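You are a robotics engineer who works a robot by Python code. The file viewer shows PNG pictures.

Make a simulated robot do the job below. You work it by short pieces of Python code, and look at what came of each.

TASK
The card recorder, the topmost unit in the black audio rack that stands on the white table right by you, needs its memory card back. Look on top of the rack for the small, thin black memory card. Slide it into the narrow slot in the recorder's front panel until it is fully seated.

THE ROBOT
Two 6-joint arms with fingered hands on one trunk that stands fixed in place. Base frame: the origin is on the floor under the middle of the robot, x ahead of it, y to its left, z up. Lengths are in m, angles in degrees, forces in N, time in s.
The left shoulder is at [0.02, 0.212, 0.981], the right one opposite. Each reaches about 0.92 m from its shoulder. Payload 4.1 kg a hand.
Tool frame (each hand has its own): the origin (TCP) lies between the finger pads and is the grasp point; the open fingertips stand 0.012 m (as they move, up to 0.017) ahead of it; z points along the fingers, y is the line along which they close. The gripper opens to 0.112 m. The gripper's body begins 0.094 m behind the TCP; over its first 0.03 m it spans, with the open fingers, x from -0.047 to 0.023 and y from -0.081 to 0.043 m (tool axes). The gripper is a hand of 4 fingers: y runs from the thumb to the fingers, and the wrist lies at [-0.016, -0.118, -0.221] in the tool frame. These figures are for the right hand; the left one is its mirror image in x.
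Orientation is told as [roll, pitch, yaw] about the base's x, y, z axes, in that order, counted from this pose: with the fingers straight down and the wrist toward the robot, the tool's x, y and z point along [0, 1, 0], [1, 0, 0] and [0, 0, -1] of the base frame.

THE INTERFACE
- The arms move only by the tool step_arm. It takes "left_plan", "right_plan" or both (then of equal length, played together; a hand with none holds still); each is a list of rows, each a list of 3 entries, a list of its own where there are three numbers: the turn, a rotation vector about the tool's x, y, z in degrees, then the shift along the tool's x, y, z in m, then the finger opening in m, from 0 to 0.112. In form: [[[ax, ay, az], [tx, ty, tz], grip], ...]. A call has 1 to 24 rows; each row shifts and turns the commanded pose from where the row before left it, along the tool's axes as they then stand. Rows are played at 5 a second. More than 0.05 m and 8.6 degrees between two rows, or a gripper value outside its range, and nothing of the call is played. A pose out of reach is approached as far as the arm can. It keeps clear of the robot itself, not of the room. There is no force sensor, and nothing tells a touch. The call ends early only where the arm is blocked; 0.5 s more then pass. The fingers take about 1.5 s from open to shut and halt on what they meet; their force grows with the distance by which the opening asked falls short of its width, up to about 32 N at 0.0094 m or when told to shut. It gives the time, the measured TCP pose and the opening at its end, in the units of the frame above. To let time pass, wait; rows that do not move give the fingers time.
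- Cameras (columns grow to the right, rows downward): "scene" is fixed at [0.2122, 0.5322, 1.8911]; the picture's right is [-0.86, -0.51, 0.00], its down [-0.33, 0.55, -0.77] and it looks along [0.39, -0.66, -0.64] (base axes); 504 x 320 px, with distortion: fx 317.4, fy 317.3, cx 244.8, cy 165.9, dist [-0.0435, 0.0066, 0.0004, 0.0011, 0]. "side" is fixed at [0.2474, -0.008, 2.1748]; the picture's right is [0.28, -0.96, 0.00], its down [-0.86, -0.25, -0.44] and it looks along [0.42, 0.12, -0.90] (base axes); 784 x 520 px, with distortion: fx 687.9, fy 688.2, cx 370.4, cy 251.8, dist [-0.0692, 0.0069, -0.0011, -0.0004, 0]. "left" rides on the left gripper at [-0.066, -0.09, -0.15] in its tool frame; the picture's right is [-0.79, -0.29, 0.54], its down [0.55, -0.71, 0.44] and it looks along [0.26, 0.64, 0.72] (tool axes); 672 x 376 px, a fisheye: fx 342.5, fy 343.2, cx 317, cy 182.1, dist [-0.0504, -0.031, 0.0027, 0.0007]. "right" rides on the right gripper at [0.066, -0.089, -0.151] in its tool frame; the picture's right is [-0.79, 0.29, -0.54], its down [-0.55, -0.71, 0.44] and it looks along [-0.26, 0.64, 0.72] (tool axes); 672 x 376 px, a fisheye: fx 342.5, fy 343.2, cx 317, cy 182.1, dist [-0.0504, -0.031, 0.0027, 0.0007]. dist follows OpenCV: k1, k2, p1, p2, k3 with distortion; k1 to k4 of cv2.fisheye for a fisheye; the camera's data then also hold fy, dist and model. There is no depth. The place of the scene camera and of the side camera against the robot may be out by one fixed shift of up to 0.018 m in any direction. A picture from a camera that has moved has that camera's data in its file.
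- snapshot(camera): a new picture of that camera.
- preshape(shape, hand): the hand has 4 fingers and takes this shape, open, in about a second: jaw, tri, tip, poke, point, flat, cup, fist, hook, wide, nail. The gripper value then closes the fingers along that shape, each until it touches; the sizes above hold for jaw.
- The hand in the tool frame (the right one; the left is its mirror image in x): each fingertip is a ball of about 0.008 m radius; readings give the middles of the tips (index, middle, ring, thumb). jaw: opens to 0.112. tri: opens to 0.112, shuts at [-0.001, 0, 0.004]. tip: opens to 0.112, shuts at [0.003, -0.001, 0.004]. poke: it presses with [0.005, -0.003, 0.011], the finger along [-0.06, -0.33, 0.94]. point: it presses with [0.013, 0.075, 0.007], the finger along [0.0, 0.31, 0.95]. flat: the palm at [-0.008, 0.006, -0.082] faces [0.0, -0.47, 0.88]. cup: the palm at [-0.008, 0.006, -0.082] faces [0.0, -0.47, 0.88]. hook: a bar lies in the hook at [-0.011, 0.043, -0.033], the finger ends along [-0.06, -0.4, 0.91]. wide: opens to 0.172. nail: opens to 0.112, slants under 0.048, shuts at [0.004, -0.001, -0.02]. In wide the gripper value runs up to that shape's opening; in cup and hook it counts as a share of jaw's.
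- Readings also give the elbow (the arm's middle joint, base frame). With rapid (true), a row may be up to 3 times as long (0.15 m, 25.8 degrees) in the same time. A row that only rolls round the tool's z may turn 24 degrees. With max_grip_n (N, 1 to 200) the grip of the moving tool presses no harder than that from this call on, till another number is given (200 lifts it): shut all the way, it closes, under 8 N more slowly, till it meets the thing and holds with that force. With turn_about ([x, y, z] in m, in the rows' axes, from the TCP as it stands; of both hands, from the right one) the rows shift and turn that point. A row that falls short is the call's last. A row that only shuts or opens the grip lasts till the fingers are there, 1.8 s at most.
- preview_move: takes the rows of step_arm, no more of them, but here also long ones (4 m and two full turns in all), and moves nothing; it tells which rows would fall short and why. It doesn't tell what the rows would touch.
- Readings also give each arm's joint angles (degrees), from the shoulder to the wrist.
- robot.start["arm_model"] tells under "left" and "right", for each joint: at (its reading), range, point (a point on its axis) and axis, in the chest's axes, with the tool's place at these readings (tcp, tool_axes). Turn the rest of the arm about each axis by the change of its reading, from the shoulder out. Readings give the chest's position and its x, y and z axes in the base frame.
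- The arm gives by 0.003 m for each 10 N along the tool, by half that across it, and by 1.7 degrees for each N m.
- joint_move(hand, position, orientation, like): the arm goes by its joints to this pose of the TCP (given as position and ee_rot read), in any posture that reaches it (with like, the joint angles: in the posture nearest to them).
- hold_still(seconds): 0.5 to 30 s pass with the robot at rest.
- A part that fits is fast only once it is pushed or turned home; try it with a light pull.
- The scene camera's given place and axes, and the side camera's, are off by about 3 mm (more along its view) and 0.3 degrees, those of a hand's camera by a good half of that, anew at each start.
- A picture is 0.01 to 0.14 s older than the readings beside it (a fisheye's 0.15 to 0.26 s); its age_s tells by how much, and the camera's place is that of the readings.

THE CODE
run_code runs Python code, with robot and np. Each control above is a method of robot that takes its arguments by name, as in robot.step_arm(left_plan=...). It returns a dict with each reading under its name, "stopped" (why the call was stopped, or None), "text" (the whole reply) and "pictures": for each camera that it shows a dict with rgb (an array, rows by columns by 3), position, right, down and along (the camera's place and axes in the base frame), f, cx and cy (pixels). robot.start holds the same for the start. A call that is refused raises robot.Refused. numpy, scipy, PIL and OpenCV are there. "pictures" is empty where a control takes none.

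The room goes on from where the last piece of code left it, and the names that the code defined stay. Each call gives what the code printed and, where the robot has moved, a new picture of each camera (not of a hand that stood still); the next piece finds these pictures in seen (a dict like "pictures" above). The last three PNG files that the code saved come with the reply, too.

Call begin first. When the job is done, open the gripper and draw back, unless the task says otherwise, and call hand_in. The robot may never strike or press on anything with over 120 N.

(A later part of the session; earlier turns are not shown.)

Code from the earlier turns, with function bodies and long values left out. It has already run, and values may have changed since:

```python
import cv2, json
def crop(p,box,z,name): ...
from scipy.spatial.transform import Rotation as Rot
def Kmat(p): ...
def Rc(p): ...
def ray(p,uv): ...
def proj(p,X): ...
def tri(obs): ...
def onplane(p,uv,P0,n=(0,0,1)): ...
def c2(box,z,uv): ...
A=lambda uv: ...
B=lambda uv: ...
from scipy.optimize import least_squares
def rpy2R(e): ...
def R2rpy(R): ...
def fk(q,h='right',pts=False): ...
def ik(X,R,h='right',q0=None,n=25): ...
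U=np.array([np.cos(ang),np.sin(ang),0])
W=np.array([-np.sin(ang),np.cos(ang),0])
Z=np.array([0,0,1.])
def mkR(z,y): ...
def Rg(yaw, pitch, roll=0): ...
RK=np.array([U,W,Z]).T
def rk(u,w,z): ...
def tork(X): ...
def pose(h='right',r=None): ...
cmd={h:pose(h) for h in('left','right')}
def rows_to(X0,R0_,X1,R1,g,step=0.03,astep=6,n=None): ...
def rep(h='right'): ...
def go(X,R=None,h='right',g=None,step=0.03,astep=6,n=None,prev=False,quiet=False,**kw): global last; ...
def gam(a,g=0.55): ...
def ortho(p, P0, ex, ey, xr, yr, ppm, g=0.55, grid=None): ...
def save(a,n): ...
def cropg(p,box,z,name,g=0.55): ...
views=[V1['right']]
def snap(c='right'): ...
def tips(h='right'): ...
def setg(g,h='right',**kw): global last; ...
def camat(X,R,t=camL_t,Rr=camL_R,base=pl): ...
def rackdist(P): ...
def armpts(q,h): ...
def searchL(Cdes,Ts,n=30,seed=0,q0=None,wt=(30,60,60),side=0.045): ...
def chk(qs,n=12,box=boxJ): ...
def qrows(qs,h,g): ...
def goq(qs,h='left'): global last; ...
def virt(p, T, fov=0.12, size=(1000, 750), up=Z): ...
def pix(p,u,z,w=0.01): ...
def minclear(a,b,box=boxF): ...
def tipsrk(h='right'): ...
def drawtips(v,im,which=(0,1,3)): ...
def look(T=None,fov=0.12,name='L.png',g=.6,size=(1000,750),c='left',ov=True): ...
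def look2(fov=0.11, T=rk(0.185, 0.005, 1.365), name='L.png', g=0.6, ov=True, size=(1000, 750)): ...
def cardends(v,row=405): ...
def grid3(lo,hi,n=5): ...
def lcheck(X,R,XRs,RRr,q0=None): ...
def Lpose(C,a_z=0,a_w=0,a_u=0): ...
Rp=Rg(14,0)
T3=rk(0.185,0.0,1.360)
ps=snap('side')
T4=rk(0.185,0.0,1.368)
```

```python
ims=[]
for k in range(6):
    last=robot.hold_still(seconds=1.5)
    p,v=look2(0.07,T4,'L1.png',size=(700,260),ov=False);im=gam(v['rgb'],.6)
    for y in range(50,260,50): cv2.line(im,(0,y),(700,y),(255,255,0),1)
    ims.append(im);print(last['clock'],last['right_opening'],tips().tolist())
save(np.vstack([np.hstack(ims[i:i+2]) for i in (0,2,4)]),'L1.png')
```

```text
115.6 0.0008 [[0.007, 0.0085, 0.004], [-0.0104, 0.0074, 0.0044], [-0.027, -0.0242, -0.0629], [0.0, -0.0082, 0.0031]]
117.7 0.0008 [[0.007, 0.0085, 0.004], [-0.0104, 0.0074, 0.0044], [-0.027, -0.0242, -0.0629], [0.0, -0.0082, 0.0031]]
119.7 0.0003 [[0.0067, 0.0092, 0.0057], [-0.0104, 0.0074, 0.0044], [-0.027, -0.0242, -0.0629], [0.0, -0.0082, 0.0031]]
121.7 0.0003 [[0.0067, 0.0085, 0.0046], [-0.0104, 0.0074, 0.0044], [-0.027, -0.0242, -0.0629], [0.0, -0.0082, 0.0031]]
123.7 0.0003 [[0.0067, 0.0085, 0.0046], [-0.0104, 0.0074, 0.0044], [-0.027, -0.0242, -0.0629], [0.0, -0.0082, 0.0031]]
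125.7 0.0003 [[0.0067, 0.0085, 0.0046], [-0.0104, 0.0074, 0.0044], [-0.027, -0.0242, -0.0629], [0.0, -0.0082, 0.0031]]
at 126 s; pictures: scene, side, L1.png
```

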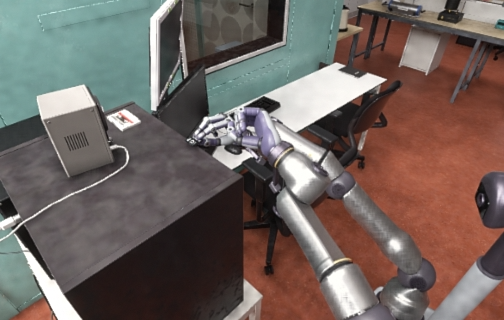

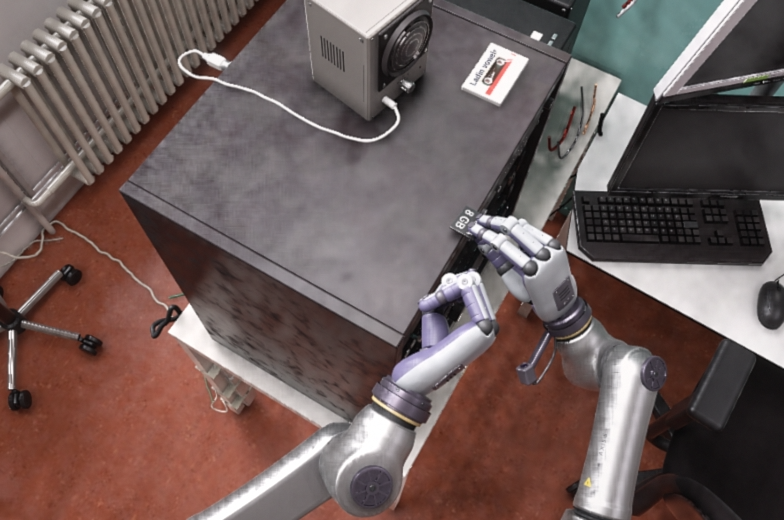

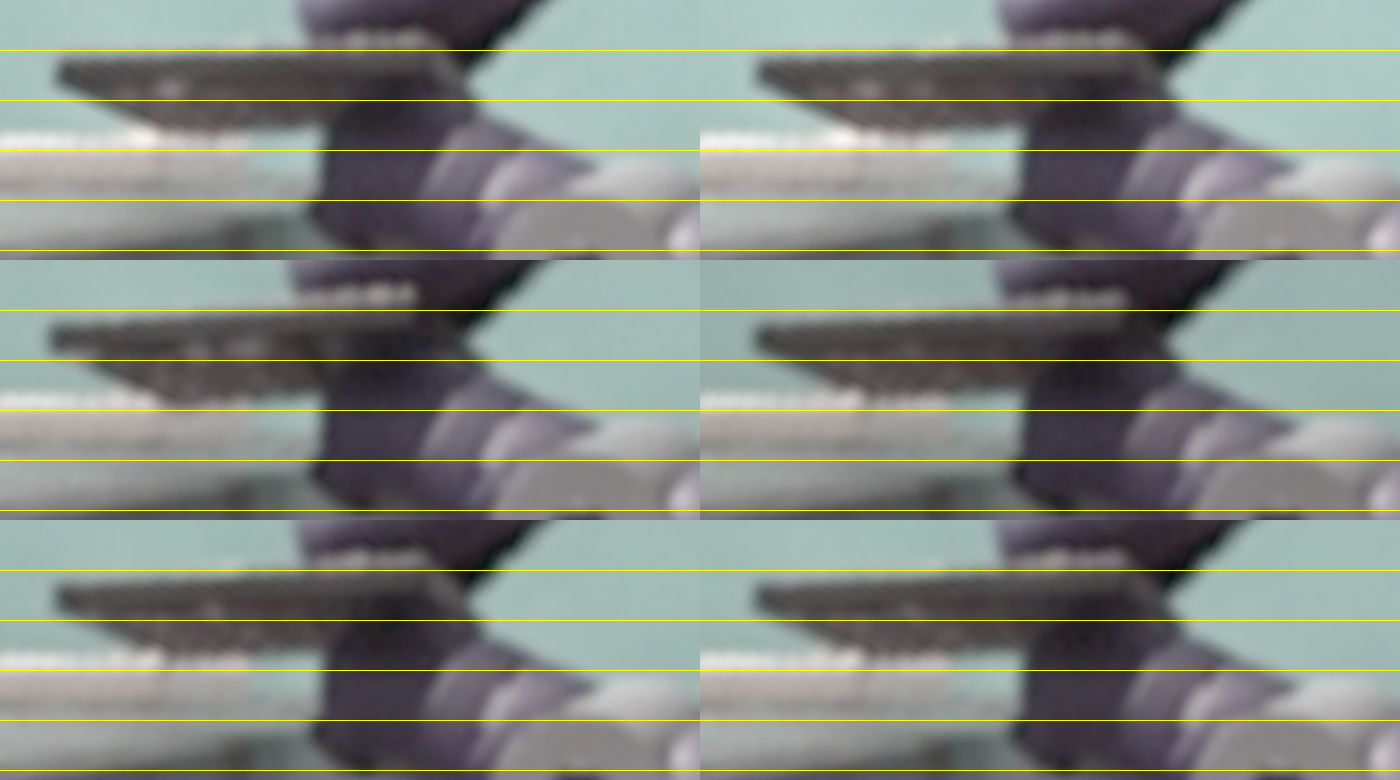

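```python
pL,vL=look2(0.07,T4,'L1.png',size=(1100,600),ov=False)
ps=robot.snapshot(camera='side')['pictures']['side'];vS=virt(ps,rk(0.185,0.0,1.383),0.08,(800,700),up=W);save(gam(vS['rgb'],.7),'S.png')
pr=robot.snapshot(camera='right')['pictures']['right'];vR=virt(pr,rk(0.185,0.005,1.372),0.07,(1000,700));save(gam(vR['rgb'],.55),'R0.png')
poseA=pose();cmdA=cmd['right']
```

```text
at 127 s; pictures: scene, side, L1.png, S.png, R0.png
```

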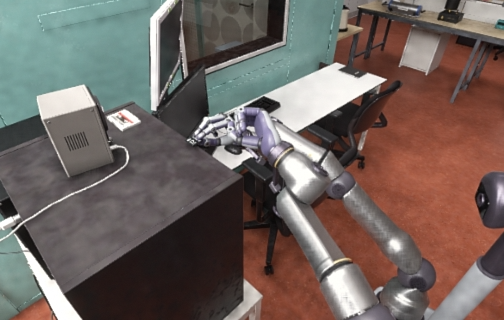

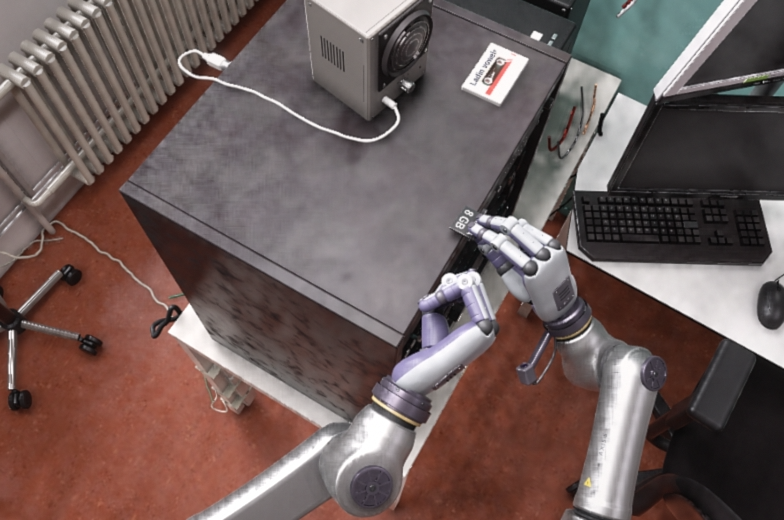

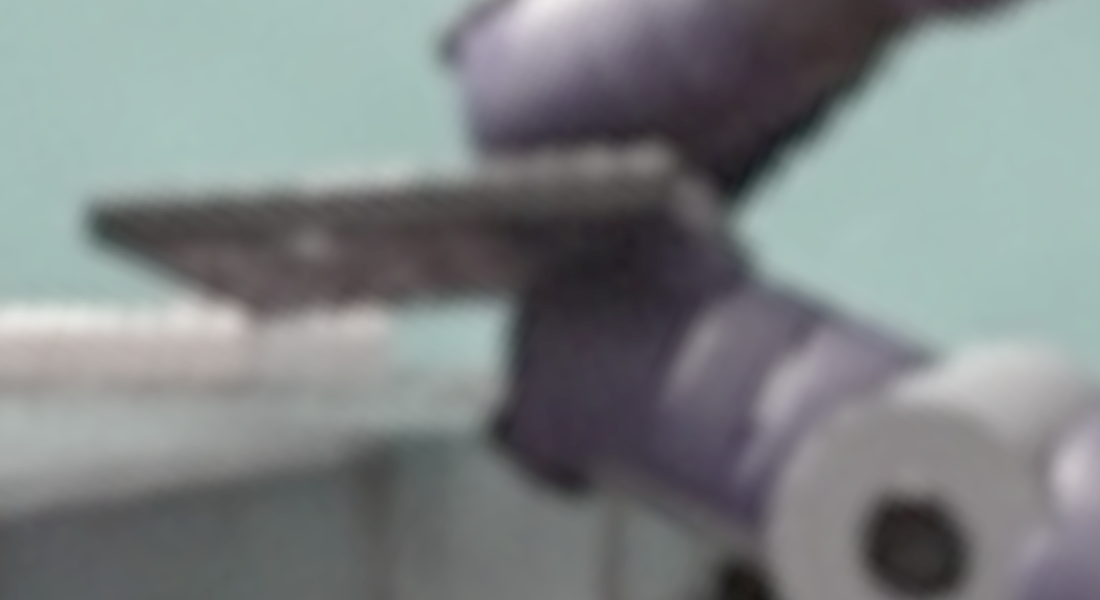

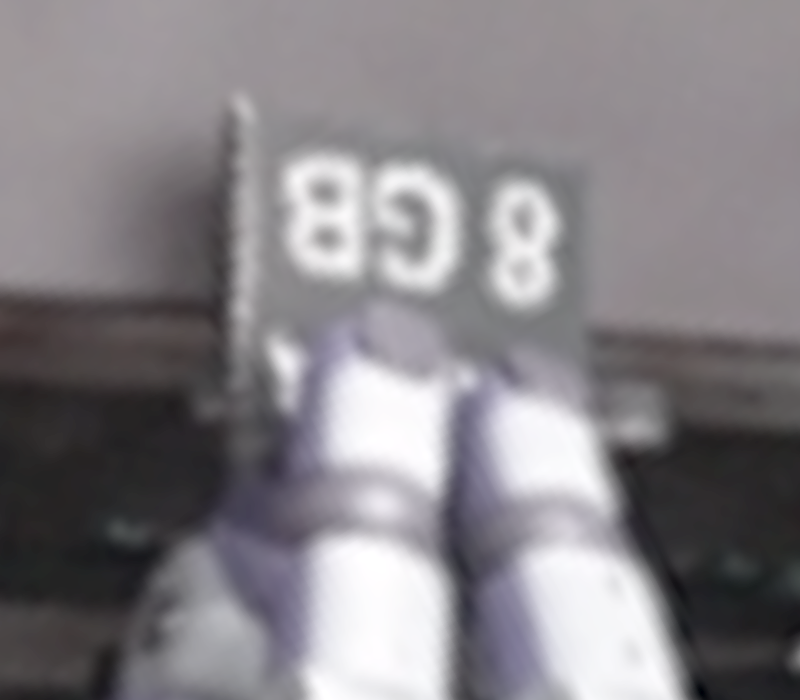

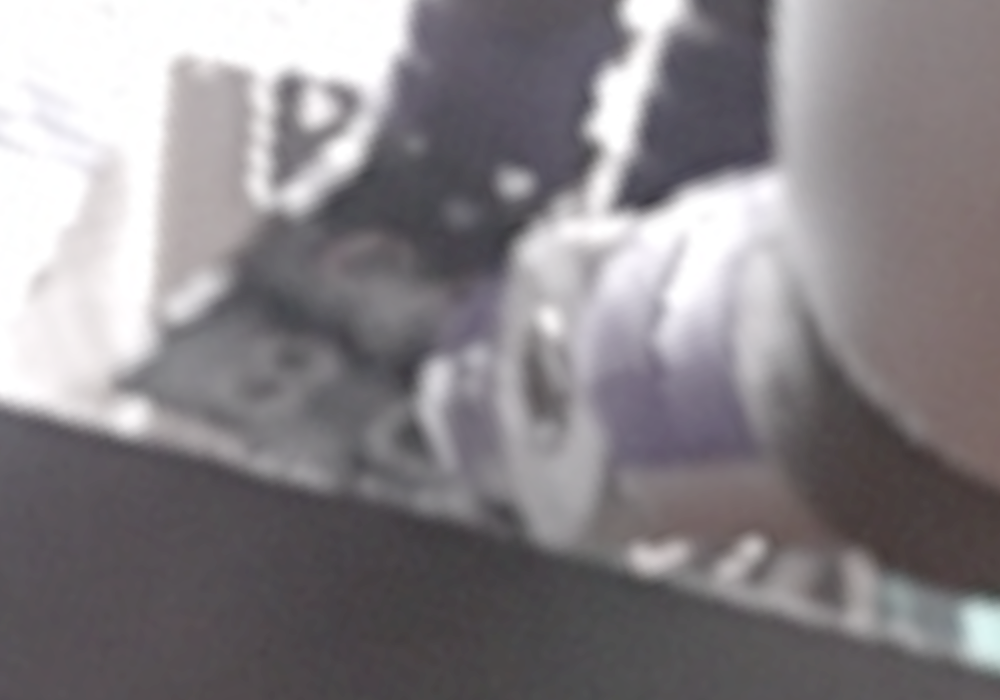

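```python
HS=np.array([0.0214,0.0182,0.00165])
def cardR(a): return RK@Rot.from_euler('xyz',a,degrees=True).as_matrix()
def fitcard(obs,x0):
    # obs: (view,corner signs,uv,group,sigma px); groups other than 0 get a free 2D offset with prior
    def f(x):
        C=rk(*x[:3]);R=cardR(x[3:6]);r=[]
        for v,sg,uv,g,sig in obs:
            e=proj(v,C+R@(HS*sg))[0]-uv
            if g: e=e+x[4+2*g:6+2*g]
            r+=list(e/sig)
        return np.r_[r,x[6:8]/200,x[8:10]/15]
    r=least_squares(f,np.r_[x0,np.zeros(4)],x_scale=[1e-3]*3+[1]*7)
    return r.x,r.fun
obs=[(vL,(-1,1,-1),(82,240),0,5),(vL,(-1,1,1),(82,192),0,6),(vL,(-1,-1,1),(680,140),0,6),(vL,(-1,-1,-1),(682,198),0,8),(vL,(1,1,-1),(262,324),0,6),
(vS,(-1,1,1),(240,92),1,5),(vS,(1,1,1),(592,163),1,6),(vS,(-1,-1,1),(243,465),1,8),(vR,(-1,1,-1),(115,388),2,5)]
x,r=fitcard(obs,[0.185,0.008,1.374,-4,8,-4]);print(x,r.round(1))
Cc=rk(*x[:3]);Rcard=cardR(x[3:6])
```

```text
[ 0.1865  0.0065  1.3718 -4.0598  6.1526 -4.0496 47.332   9.7957 -1.406  -8.0251] [-0.   0.6 -0.4 -0.6  0.3  0.   0.4 -0.3 -0.1 -0.1  0.9  1.2 -0.3 -0.4 -1.  -1.3  0.   0.2  0.2  0.  -0.1 -0.5]
at 127 s; pictures: none, as the robot has not moved
```

```python
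Rt=cardR([0,0,-0.35])
relR=cmdA[1].T@Rcard;relT=cmdA[1].T@(Cc-cmdA[0]);print(relT)
def handfor(C,Rcd=Rt):
    R=Rcd@relR.T;return C-R@relT,R
for w in (-0.03,-0.015,0.0,0.015):
    X,R=handfor(rk(0.1524,w,1.3183));print(tork(X),[q.round(0) for q in ik(X,R,q0=last['right_joint angles'])])
print(RK.T@R)
XRs=[handfor(rk(0.1524,w,z))[0] for w in(-0.03,0.013) for z in (1.3183,)]
def lcheck2(X,R,XRs,RRr):
    d=lcheck(X,R,XRs,RRr)
    if isinstance(d,dict): d['px']=proj(camat(X,R),np.array([rk(0.152,0.02,1.318),rk(0.152,-0.03,1.318),rk(0.152,-0.03,1.29)])).round(0).tolist()
    return d
for C in [(-0.06,-0.035,1.319),(-0.075,-0.035,1.319)]:
  for a in [(-10,0,-20),(-10,0,-10),(-8,0,0),(-8,-4,-8),(-12,0,0),(-12,0,10)]:
    print(C,a,lcheck2(*Lpose(C,*a),XRs,R))
```

```text
[ 0.0027 -0.0035  0.0169]
[ 0.1517 -0.0473  1.3206] [array([  -0.,   45.,    0.,   47.,  114.,   75., -113.])]
[ 0.1517 -0.0323  1.3206] [array([  -2.,   46.,    0.,   46.,  114.,   74., -113.])]
[ 0.1517 -0.0173  1.3206] [array([  -3.,   47.,    0.,   44.,  114.,   73., -114.])]
[ 0.1517 -0.0023  1.3206] [array([  -4.,   48.,    0.,   43.,  115.,   72., -114.])]
[[-0.9782 -0.1076  0.1778]
 [ 0.1858 -0.0697  0.9801]
 [-0.0931  0.9917  0.0882]]
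(-0.06, -0.035, 1.319) (-10, 0, -20) {'q': array([ -36.,   21.,    0.,   87., -152.,   32.,   50.]), 'tcp': array([ 0.089, -0.011,  1.43 ]), 'rack': np.float64(0.013), 'arm': np.float64(0.066), 'hand': np.float64(0.043), 'px': [[534.0, 199.0], [502.0, 124.0], [538.0, 104.0]]}
(-0.06, -0.035, 1.319) (-10, 0, -10) {'q': array([ -36.,   21.,    0.,   87., -156.,   32.,   44.]), 'tcp': array([ 0.085, -0.031,  1.437]), 'rack': np.float64(0.023), 'arm': np.float64(0.076), 'hand': np.float64(0.046), 'px': [[554.0, 186.0], [511.0, 118.0], [542.0, 91.0]]}
(-0.06, -0.035, 1.319) (-8, 0, 0) {'q': array([ -37.,   22.,    0.,   88., -158.,   33.,   35.]), 'tcp': array([ 0.082, -0.047,  1.44 ]), 'rack': np.float64(0.032), 'arm': np.float64(0.084), 'hand': np.float64(0.042), 'px': [[563.0, 160.0], [510.0, 101.0], [535.0, 68.0]]}
(-0.06, -0.035, 1.319) (-8, -4, -8) {'q': array([ -37.,   21.,    0.,   89., -160.,   37.,   45.]), 'tcp': array([ 0.076, -0.029,  1.448]), 'rack': np.float64(0.028), 'arm': np.float64(0.079), 'hand': np.float64(0.057), 'px': [[567.0, 159.0], [521.0, 92.0], [550.0, 65.0]]}
(-0.06, -0.035, 1.319) (-12, 0, 0) no ik
(-0.06, -0.035, 1.319) (-12, 0, 10) no ik
(-0.075, -0.035, 1.319) (-10, 0, -20) {'q': array([ -36.,   19.,    0.,   91., -151.,   33.,   49.]), 'tcp': array([ 0.074, -0.011,  1.43 ]), 'rack': np.float64(0.013), 'arm': np.float64(0.075), 'hand': np.float64(0.05), 'px': [[532.0, 193.0], [502.0, 124.0], [535.0, 105.0]]}
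(-0.075, -0.035, 1.319) (-10, 0, -10) {'q': array([ -37.,   19.,    0.,   90., -156.,   33.,   44.]), 'tcp': array([ 0.07 , -0.031,  1.437]), 'rack': np.float64(0.023), 'arm': np.float64(0.084), 'hand': np.float64(0.05), 'px': [[551.0, 181.0], [511.0, 117.0], [540.0, 92.0]]}
(-0.075, -0.035, 1.319) (-8, 0, 0) {'q': array([ -38.,   20.,    0.,   91., -157.,   34.,   35.]), 'tcp': array([ 0.067, -0.047,  1.44 ]), 'rack': np.float64(0.032), 'arm': np.float64(0.092), 'hand': np.float64(0.049), 'px': [[560.0, 156.0], [510.0, 101.0], [533.0, 70.0]]}
(-0.075, -0.035, 1.319) (-8, -4, -8) {'q': array([ -37.,   19.,    0.,   92., -159.,   38.,   44.]), 'tcp': array([ 0.061, -0.029,  1.448]), 'rack': np.float64(0.03), 'arm': np.float64(0.089), 'hand': np.float64(0.063), 'px': [[564.0, 154.0], [521.0, 92.0], [548.0, 66.0]]}
(-0.075, -0.035, 1.319) (-12, 0, 0) {'q': array([ -37.,   19.,    0.,   90., -164.,   30.,   42.]), 'tcp': array([ 0.066, -0.057,  1.44 ]), 'rack': np.float64(0.036), 'arm': np.float64(0.095), 'hand': np.float64(0.05), 'px': [[574.0, 174.0], [527.0, 118.0], [551.0, 88.0]]}
(-0.075, -0.035, 1.319) (-12, 0, 10) no ik
at 127 s; pictures: none, as the robot has not moved
```

```python
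go(cmd['right'][0]-0.04*W,Rp,step=0.006)
X,R=handfor(rk(0.1524,-0.028,1.3183))
go(X,R,step=0.006,astep=1.2)
XL3,RL3=Lpose((-0.075,-0.037,1.3183),-8,0,0)
go(XL3,RL3,h='left',step=0.01,astep=4)
pL0=snap('left');print(tork(pL0['position']))
T5=rk(0.1524,-0.01,1.3183)
pL,vL=look2(0.11,T5,'L1.png',size=(1300,650),ov=False,g=.5)
pr=snap();vR=virt(pr,rk(0.1524,0.0,1.3183),0.11,(1200,750));save(gam(vR['rgb'],.5),'R0.png')
```

```text
right t 128.4 rk [ 0.1856 -0.0491  1.3747] err(rk mm) [ 0.6  1.5 -0.6] rot err [-0.2   0.03 -0.4 ] open 0.0001 q [-2.9, 46.2, 0.0, 29.1, 103.4, 60.3, -93.4] stop None
right t 131.1 rk [ 0.1511 -0.0444  1.321 ] err(rk mm) [-0.5  1.   0.4] rot err [0.14 0.05 0.03] open 0.0 q [-0.5, 45.1, 0.0, 47.1, 114.4, 75.4, -113.3] stop None
left t 132.7 rk [ 0.0679 -0.0486  1.4397] err(rk mm) [ 1.   0.  -0.1] rot err [ 0.07 -0.04 -0.14] open 0.0001 q [-38.4, 20.0, 0.0, 91.2, -157.6, 34.4, 35.2] stop None
[-0.0742 -0.0345  1.3192]
at 134 s; pictures: scene, right, left, side, L1.png, R0.png
```

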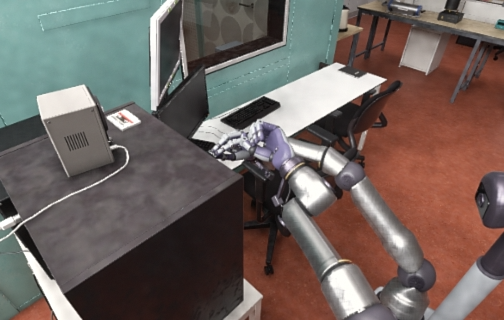

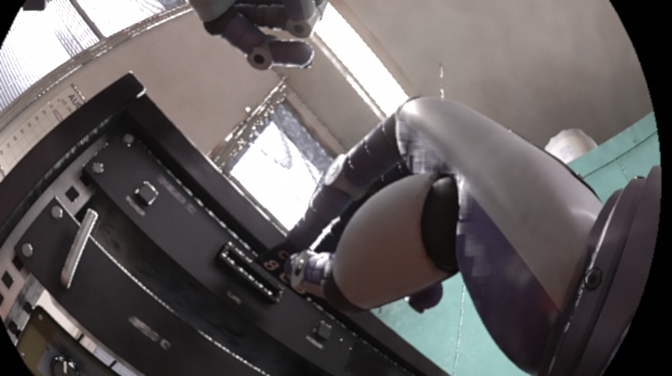

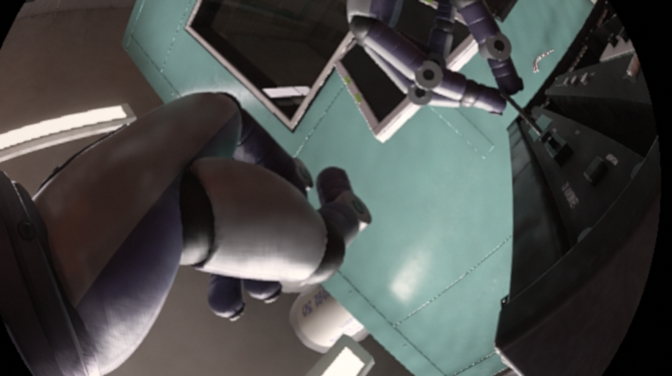

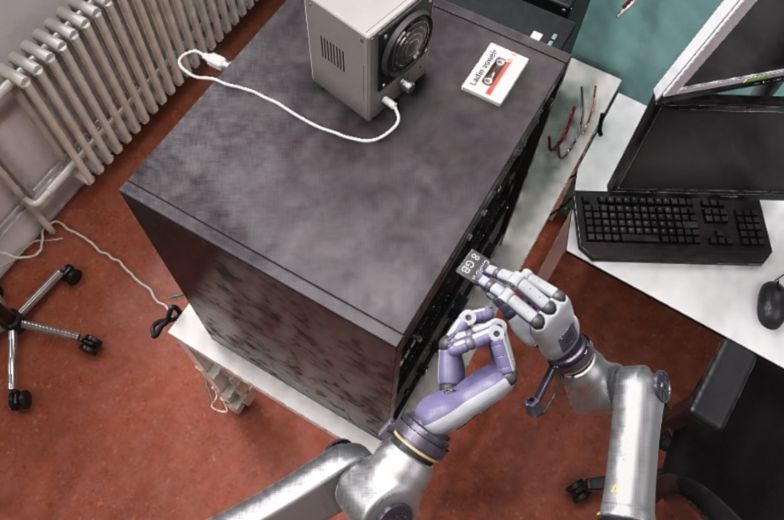

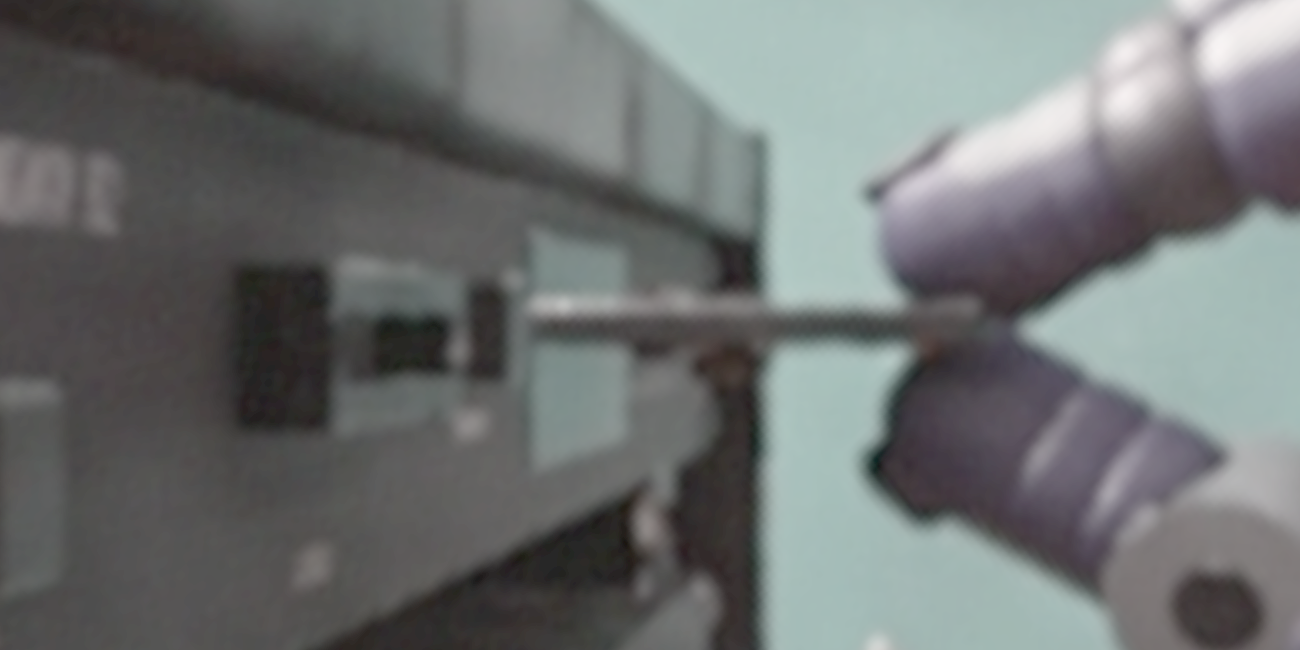

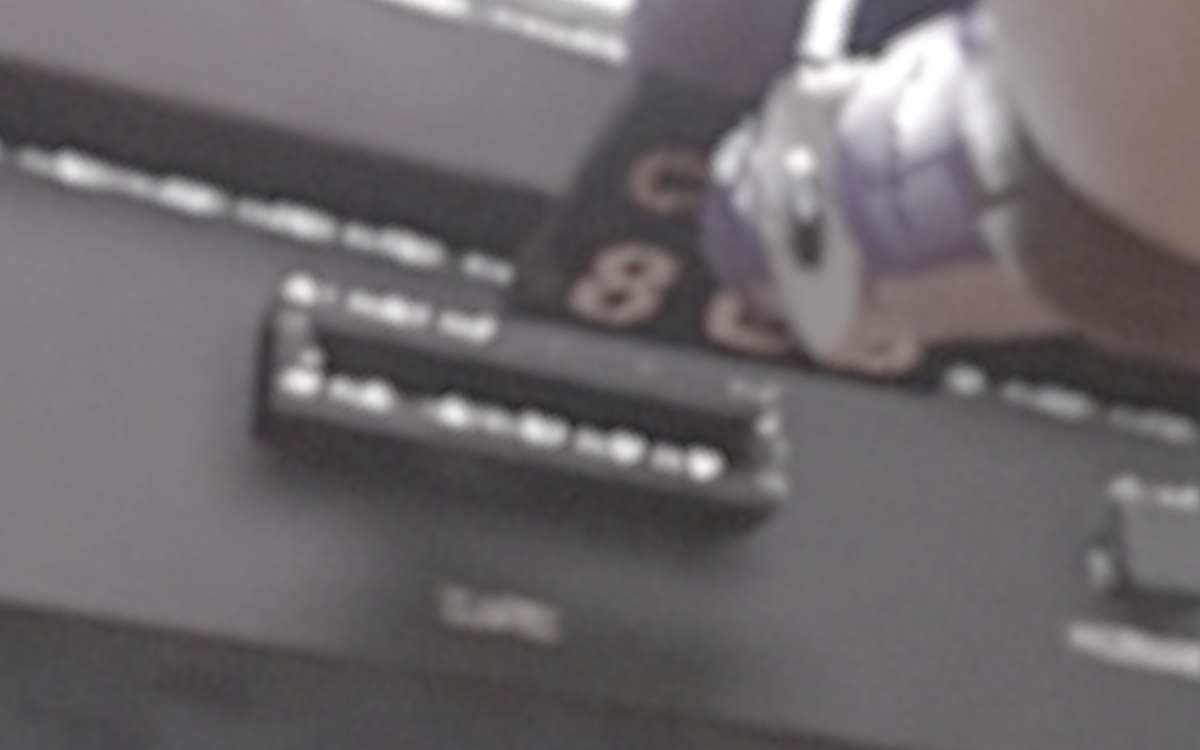

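```python
print(tips(),last['right_opening'])
save(gam(virt(pL,rk(0.1524,-0.028,1.3183),0.06,(1100,700))['rgb'],.5),'L1.png')
ps=seen['side'];vS2=virt(ps,rk(0.1524,-0.025,1.331),0.08,(800,700),up=W);save(gam(vS2['rgb'],.7),'S.png')
a=gam(pr['rgb'][200:330,220:370],.45);b=gam(vR and views[0]['rgb'][200:330,220:370],.45)
save(cv2.resize(a,None,fx=7,fy=7,interpolation=cv2.INTER_CUBIC),'R0.png')
```

```text
[[ 0.0069  0.0095  0.0041]
 [-0.0104  0.0071  0.0035]
 [-0.027  -0.0242 -0.0629]
 [ 0.     -0.0082  0.0031]] 0.0
at 134 s; pictures: L1.png, S.png, R0.png
```

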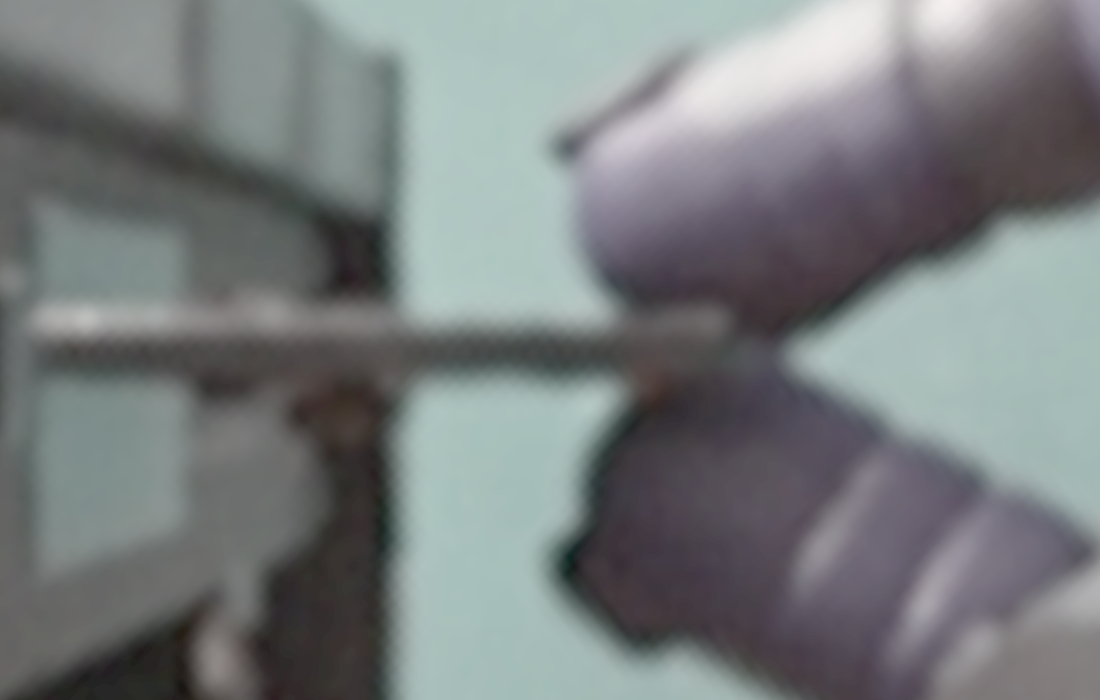

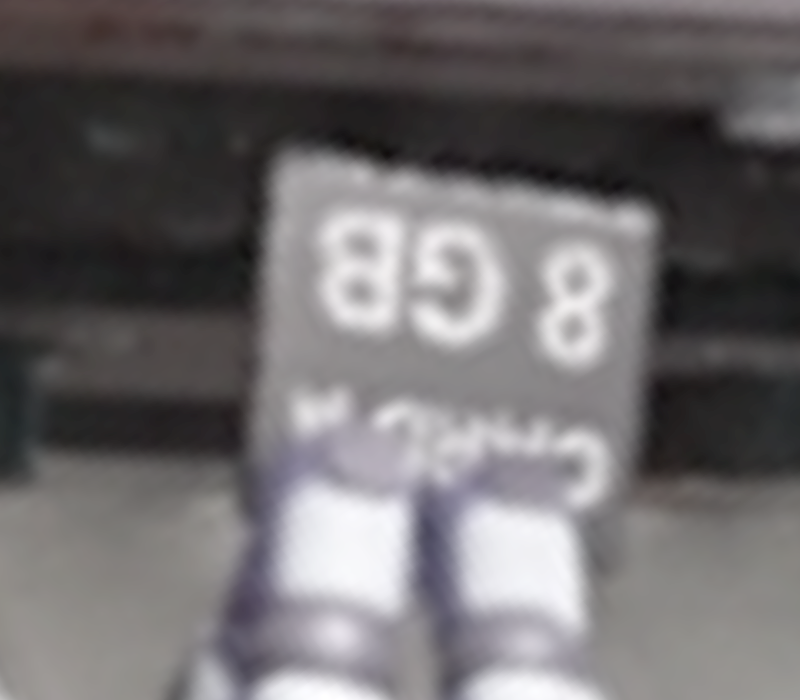

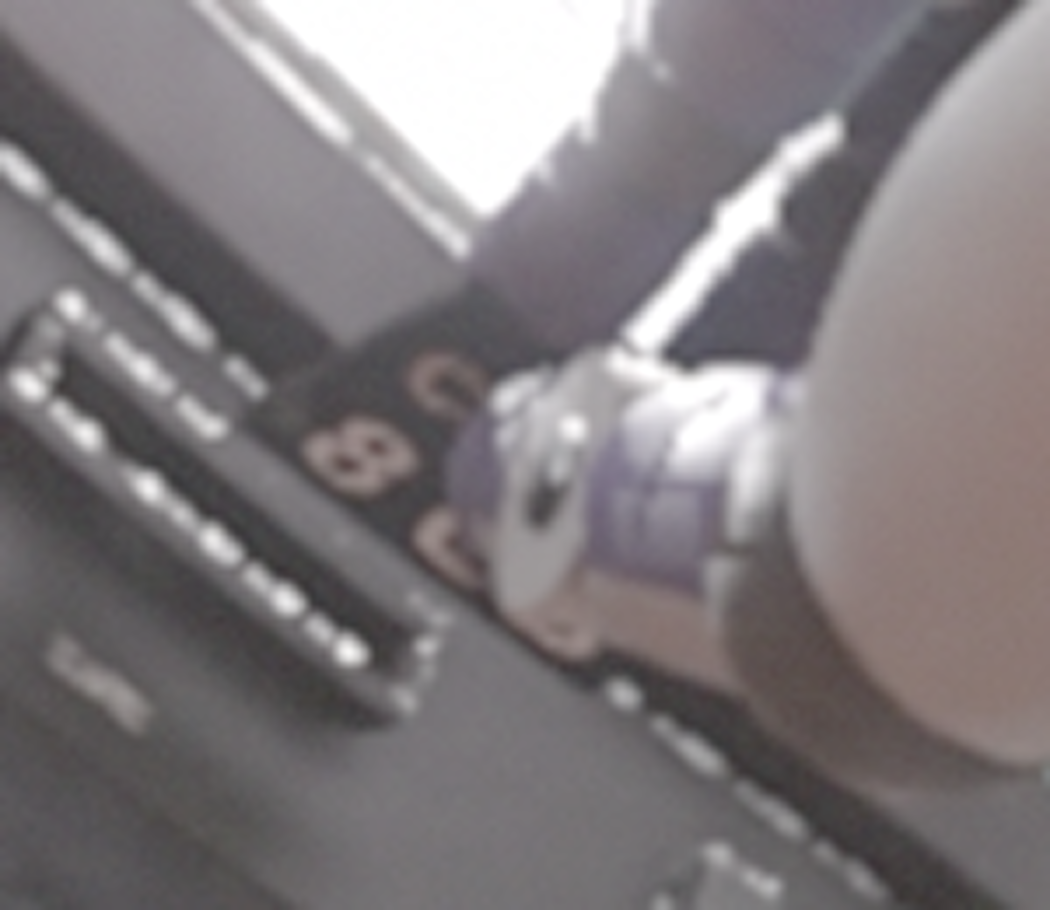

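```python
SC=rk(0.1524,0.0133,1.3183)
def sp(du,dz,dw=0): return SC+Rt@np.array([du,dw,dz])/1000
bzR=[((-26.6,6.5),(283,280)),((-26.6,-6.5),(275,405)),((26.6,6.5),(788,385)),((26.6,-6.5),(785,503)),((-23.2,3),(315,332)),((23.2,3),(755,420)),((23.2,-3),(755,474))]
bzL=[((-26.6,6.5),(333,260)),((-26.6,-6.5),(333,433)),((26.6,6.5),(467,272)),((26.6,-6.5),(467,412))]
def offs(v,bz):
    e=np.array([proj(v,sp(*a))[0]-b for a,b in bz]);print(e.round(0).tolist());return e.mean(0)
oR=offs(vR,bzR);oL=offs(vL,bzL)
SH=RK@np.array([-0.0005,-0.0037,0.0107])
vS2c=dict(vS2);vS2c['position']=vS2['position']-SH
obs=[(vL,(-1,1,-1),np.array((526,342))+oL,0,5),(vL,(-1,1,1),np.array((526,297))+oL,0,5),(vL,(-1,-1,1),np.array((987,299))+oL,0,6),(vL,(-1,-1,-1),np.array((987,344))+oL,0,6),
(vR,(-1,1,-1),np.array((501,305))+oR,0,4),(vR,(1,1,-1),np.array((940,398))+oR,0,5),(vR,(-1,-1,-1),np.array((648,85))+oR,0,10),
(vS2c,(-1,1,1),(275,145),1,6),(vS2c,(1,1,1),(660,210),1,6),(vS2c,(1,-1,1),(622,575),1,10),(vS2c,(-1,-1,1),(245,508),1,10)]
x,r=fitcard(obs,[0.1524,-0.02,1.32,0,0,0]);print(x,r.round(1))
def overlay(v,x,off=(0,0),g=.5,slot=True):
    im=gam(v['rgb'],g);C=rk(*x[:3]);R=cardR(x[3:6])
    for zz,col in((-1,(0,255,0)),(1,(255,0,0))):
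        P=np.array([C+R@(HS*[a,b,zz]) for a,b in((-1,-1),(-1,1),(1,1),(1,-1))])
        cv2.polylines(im,[(proj(v,P)-off).round().astype(np.int32)],True,col,1)
    if slot:
        for a,b in((26.6,6.5),(23.2,3)):
            P=np.array([sp(a*i,b*j) for i,j in((-1,-1),(-1,1),(1,1),(1,-1))])
            cv2.polylines(im,[(proj(v,P)-off).round().astype(np.int32)],True,(255,255,0),1)
    return im
save(overlay(vR,x,oR),'R0.png');save(overlay(vL,x,oL),'L1.png');save(overlay(vS2c,x,-x[6:8],.7,False),'S.png')
for a,b,n in((pL0,pL,'L'),(pL,seen['left'],'L2'),(pr,seen['right'],'R')):
    box=(slice(70,150),slice(470,560)) if n!='R' else (slice(235,300),slice(250,300))
    print(n,cv2.phaseCorrelate(a['rgb'][box].mean(2),b['rgb'][box].mean(2)))
```

```text
[[-3.0, 37.0], [-4.0, 37.0], [-7.0, 42.0], [1.0, 41.0], [-3.0, 26.0], [-2.0, 32.0], [-1.0, 32.0]]
[[-29.0, -20.0], [-29.0, -21.0], [-29.0, -17.0], [-29.0, -21.0]]
[  0.1621  -0.0197   1.3199   0.4373   1.65    -6.2648 -36.1662  21.739    0.       0.    ] [ 1.8 -1.3  1.9 -0.4 -0.8 -0.3 -0.8 -0.8  0.4  2.2 -1.7 -0.4 -0.9  1.7  1.   0.2 -0.8  0.4 -0.2 -0.8 -0.2 -0.  -0.2  0.1  0.   0. ]
L ((0.23091641962865594, -0.0017470740172669252), 1.0070668931830427)
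L2 ((-0.040125925139932406, -0.05404832041719487), 1.002521454507728)
R ((-0.010390323314272365, 0.008023544926579973), 1.0093274020881318)
at 134 s; pictures: R0.png, L1.png, S.png
```

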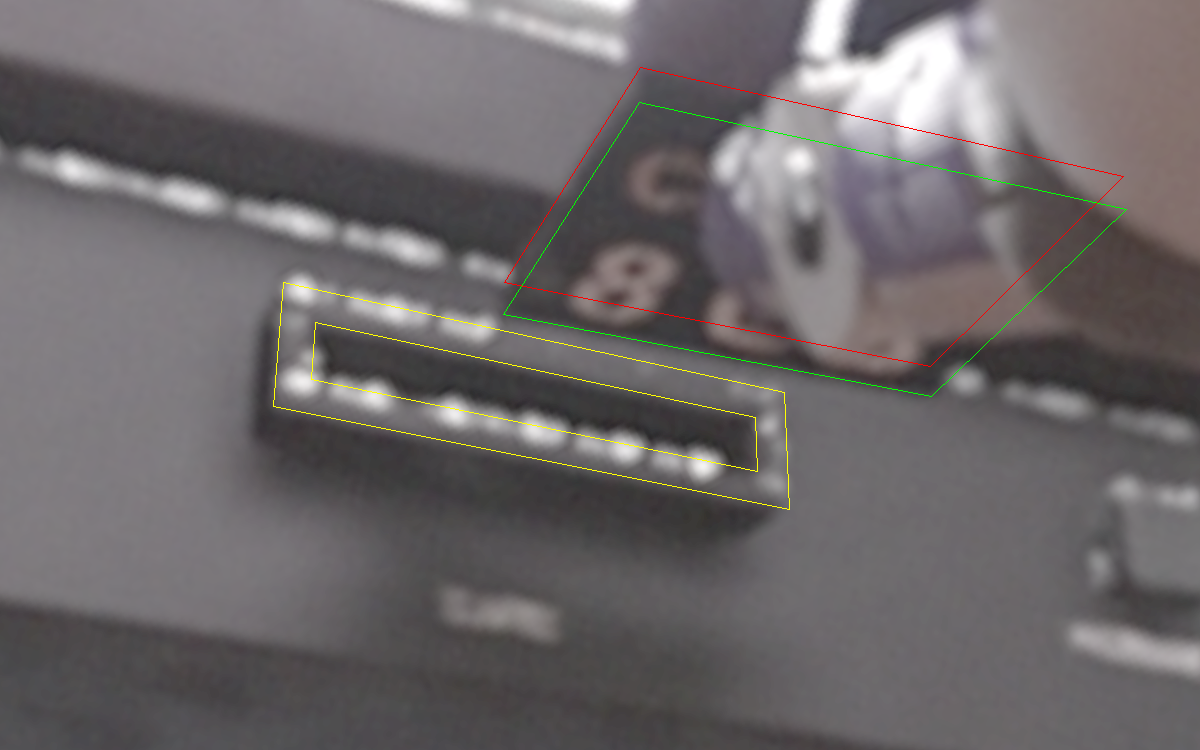

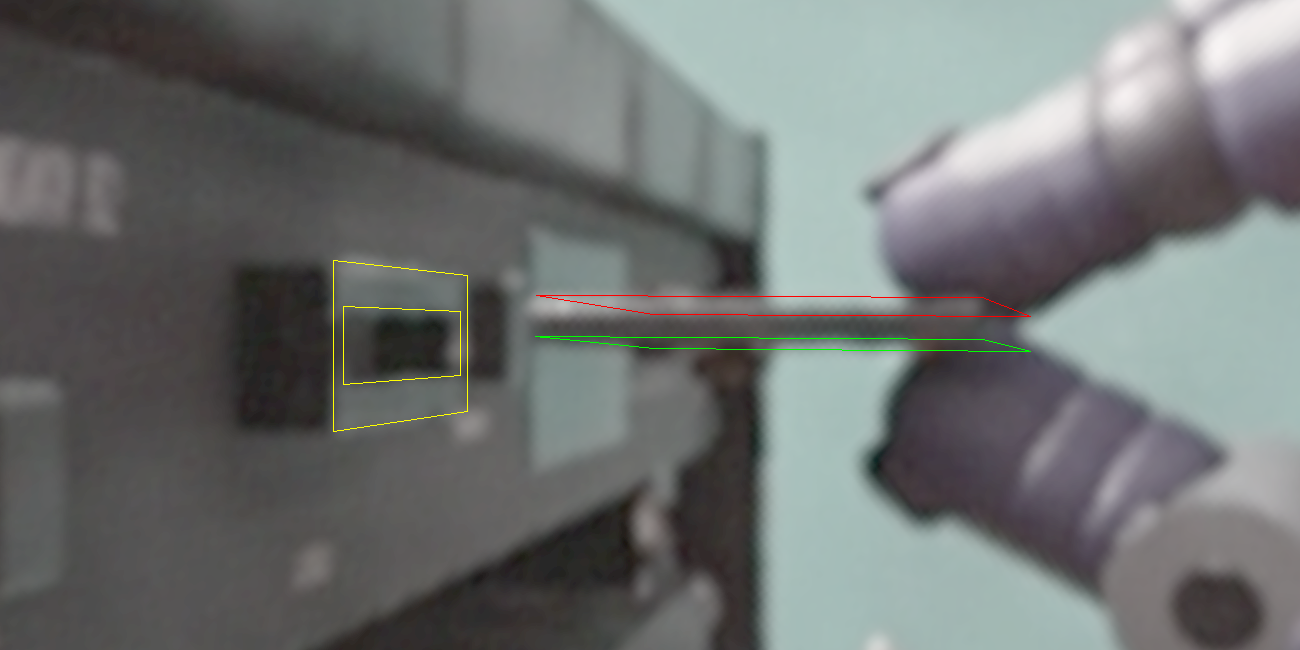

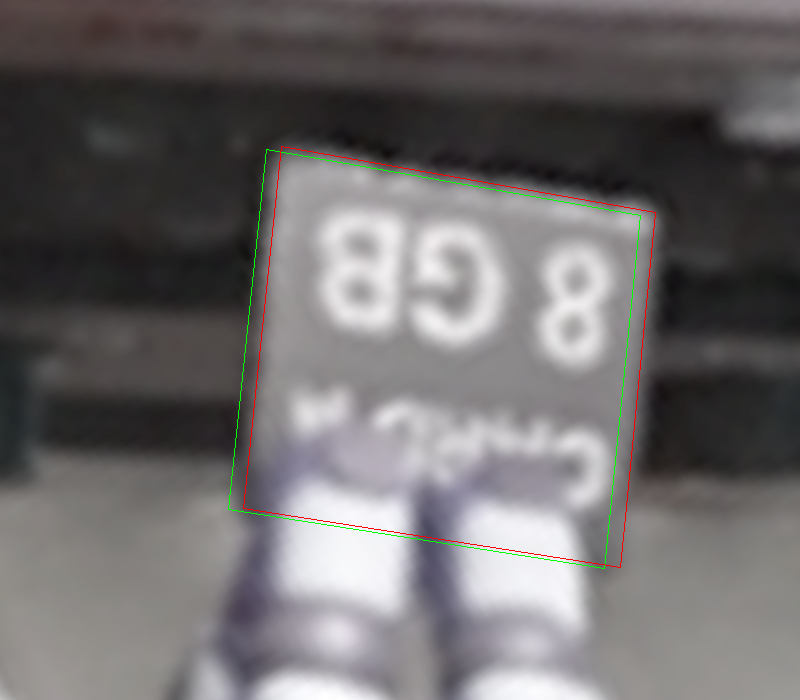

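```python
ref=pr
def mark(p,c=(271.4,265.7),r=7):
    a=cv2.resize(ref['rgb'][int(c[1])-r:int(c[1])+r+1,int(c[0])-r:int(c[0])+r+1].astype(np.float32),None,fx=5,fy=5,interpolation=cv2.INTER_CUBIC)
    m=8;b=cv2.resize(p['rgb'][int(c[1])-r-m:int(c[1])+r+m+1,int(c[0])-r-m:int(c[0])+r+m+1].astype(np.float32),None,fx=5,fy=5,interpolation=cv2.INTER_CUBIC)
    res=cv2.matchTemplate(b,a,cv2.TM_CCOEFF_NORMED);_,mx,_,loc=cv2.minMaxLoc(res)
    return (np.array(loc)/5-m).round(1).tolist(),round(mx,2)
def mvcard(C,d,rot,n):
    # shift (rack mm) and turn (deg about u,w,z) the hand about point C
    X0,R0_=cmd['right'];dR=Rot.from_rotvec(RK@np.radians(rot)).as_matrix();d=RK@np.array(d)/1000
    go(C+d+dR@(X0-C),dR@R0_,n=n);return C+d
Cc=rk(*x[:3]);strip=[pr['rgb'][225:310,240:330]]
for k in range(2):
    Cc=mvcard(Cc,(-1.5,1.2,-0.35),(0,0,0.95),4)
    p=snap();strip.append(p['rgb'][225:310,240:330]);m=mark(p);print(m,mark(p,(282,254),5))
    if np.hypot(*m[0])>1.5: break
save(cv2.resize(gam(np.hstack(strip),.45),None,fx=5,fy=5,interpolation=cv2.INTER_CUBIC),'R0.png')
pL,vL=look2(0.11,T5,'L1.png',size=(1300,650),ov=False,g=.5)
```

```text
right t 135.1 rk [ 0.149  -0.0413  1.3195] err(rk mm) [-1.6  3.  -0.7] rot err [ 0.04  0.11 -0.23] open 0.0 q [-0.6, 45.3, 0.0, 46.8, 114.2, 75.7, -112.8] stop None
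([0.0, -0.4], 0.91) ([-0.6, -0.4], 0.87)
right t 136.5 rk [ 0.1489 -0.0412  1.3199] err(rk mm) [-0.7  2.   0. ] rot err [-0.01  0.07 -0.18] open 0.0 q [-0.6, 46.1, 0.0, 45.2, 113.7, 76.0, -111.4] stop None
([0.0, 0.0], 0.99) ([-0.4, -0.2], 0.91)
at 138 s; pictures: scene, side, R0.png, L1.png
```

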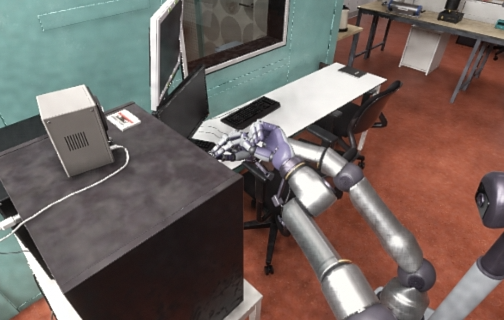

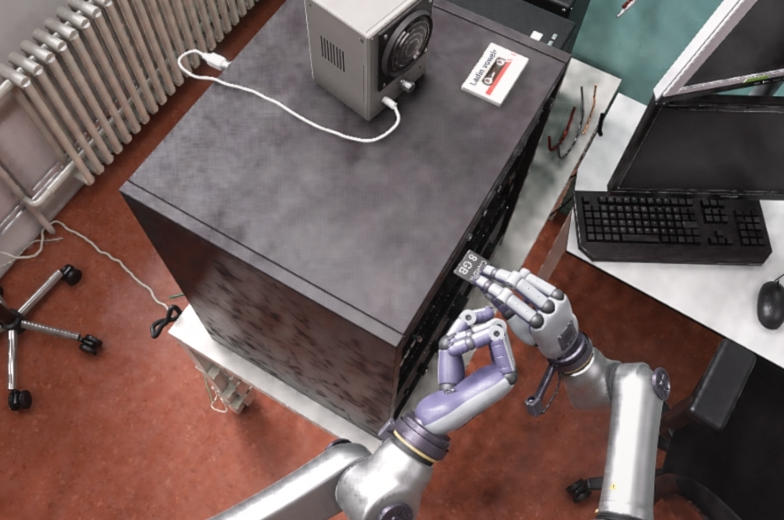

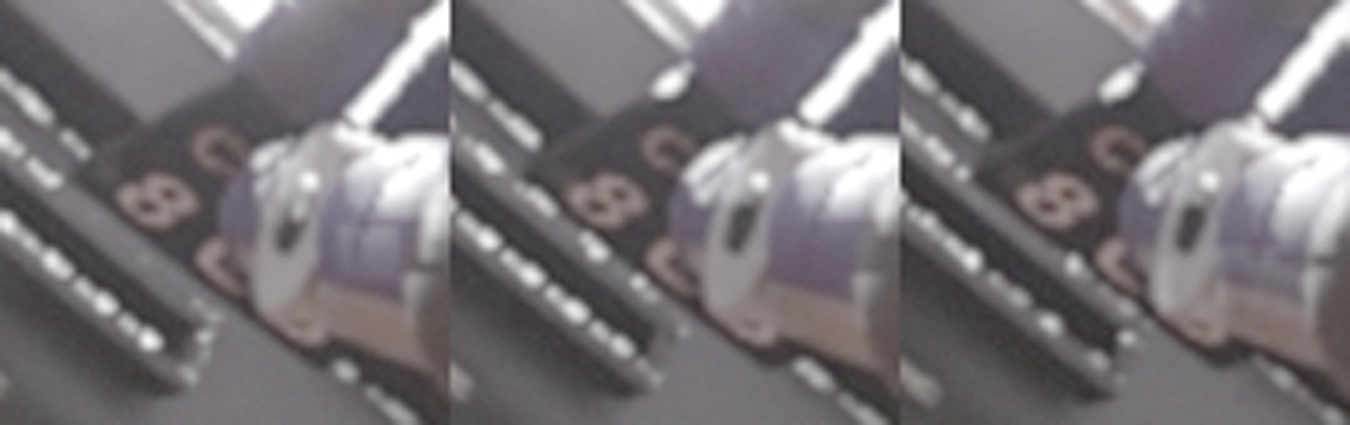

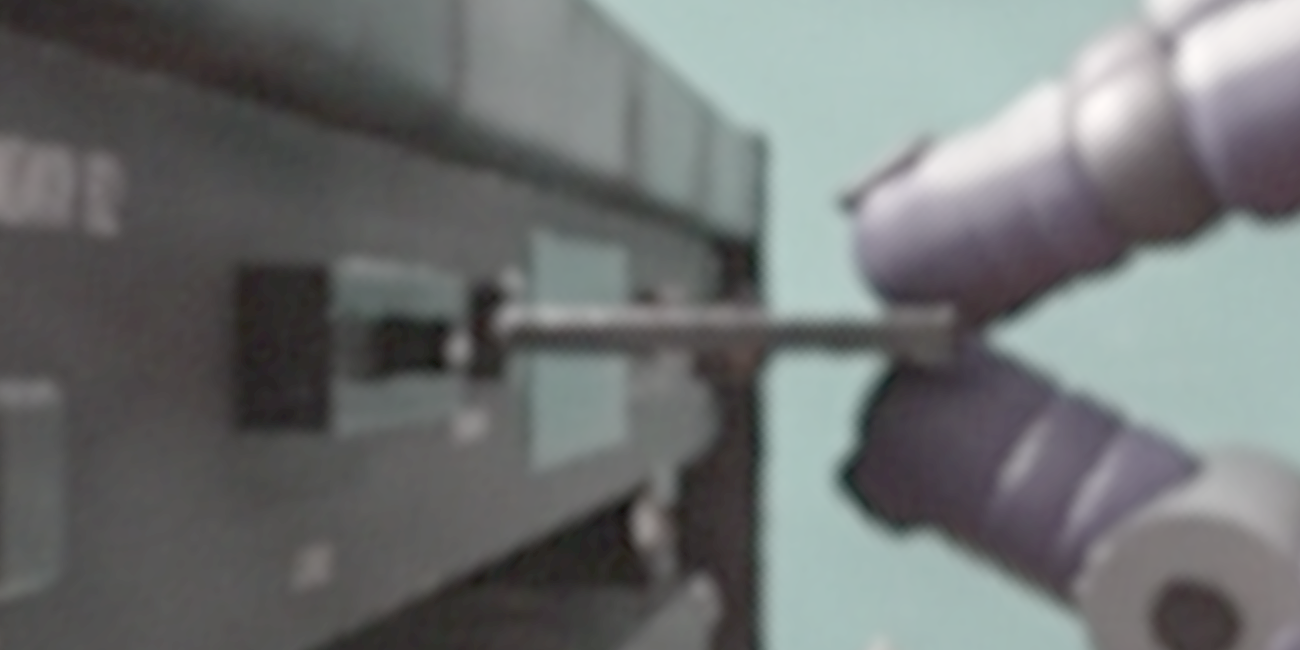

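```python
for k in range(4):
    Cc=mvcard(Cc,(-1.5,1.5,-0.3),(0,0,0.95),4)
    p=snap();m=mark(p);print(m,mark(p,(282,254),5))
    if np.hypot(*m[0])>1.5: break
print(tork(Cc))
def three():
    global pL,vL,pr,vR,vS2c
    pr=robot.snapshot(camera='right')['pictures']['right'];vR=virt(pr,rk(0.1524,0.005,1.3183),0.085,(1200,750));save(gam(vR['rgb'],.5),'R0.png')
    q=robot.snapshot(camera='left')['pictures']['left'];pL=dict(pL0);pL['rgb']=q['rgb'];vL=virt(pL,T5,0.11,(1300,650));save(gam(vL['rgb'],.5),'L1.png')
    ps=dict(robot.snapshot(camera='side')['pictures']['side']);ps['position']=ps['position']-SH
    vS2c=ps;save(ortho(ps,rk(0,0,1.320),U,W,(0.11,0.20),(-0.05,0.03),10000,g=.7,grid=.01),'S.png')
three()
```

```text
right t 138.4 rk [ 0.1479 -0.0402  1.3179] err(rk mm) [-0.6  1.8 -1.7] rot err [ 0.04 -0.01 -0.33] open 0.0 q [-0.6, 46.7, 0.0, 44.2, 113.4, 76.6, -110.3] stop None
([0.0, 0.0], 0.98) ([-0.4, -0.2], 0.92)
right t 139.8 rk [ 0.1486 -0.038   1.3182] err(rk mm) [ 1.2  2.5 -1.1] rot err [-0.05  0.05  0.02] open 0.0 q [-0.7, 47.5, 0.0, 42.5, 113.1, 76.8, -108.7] stop None
([0.0, 0.0], 0.94) ([-0.8, -0.4], 0.78)
right t 141.2 rk [ 0.147  -0.0372  1.3174] err(rk mm) [ 0.7  2.  -1.6] rot err [-0.02  0.07 -0.03] open 0.0 q [-0.8, 48.0, 0.0, 41.6, 112.9, 77.4, -107.7] stop None
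([0.0, 0.0], 0.93) ([-0.6, -0.2], 0.88)
right t 142.6 rk [ 0.1458 -0.0354  1.3177] err(rk mm) [ 0.5  2.4 -1. ] rot err [-0.05  0.05 -0.08] open 0.0 q [-0.9, 48.9, 0.0, 39.8, 112.5, 77.7, -106.2] stop None
([0.0, 0.0], 0.93) ([0.0, 0.0], 0.99)
[ 0.1531 -0.0113  1.318 ]
at 143 s; pictures: scene, right, side, R0.png, L1.png, S.png
```

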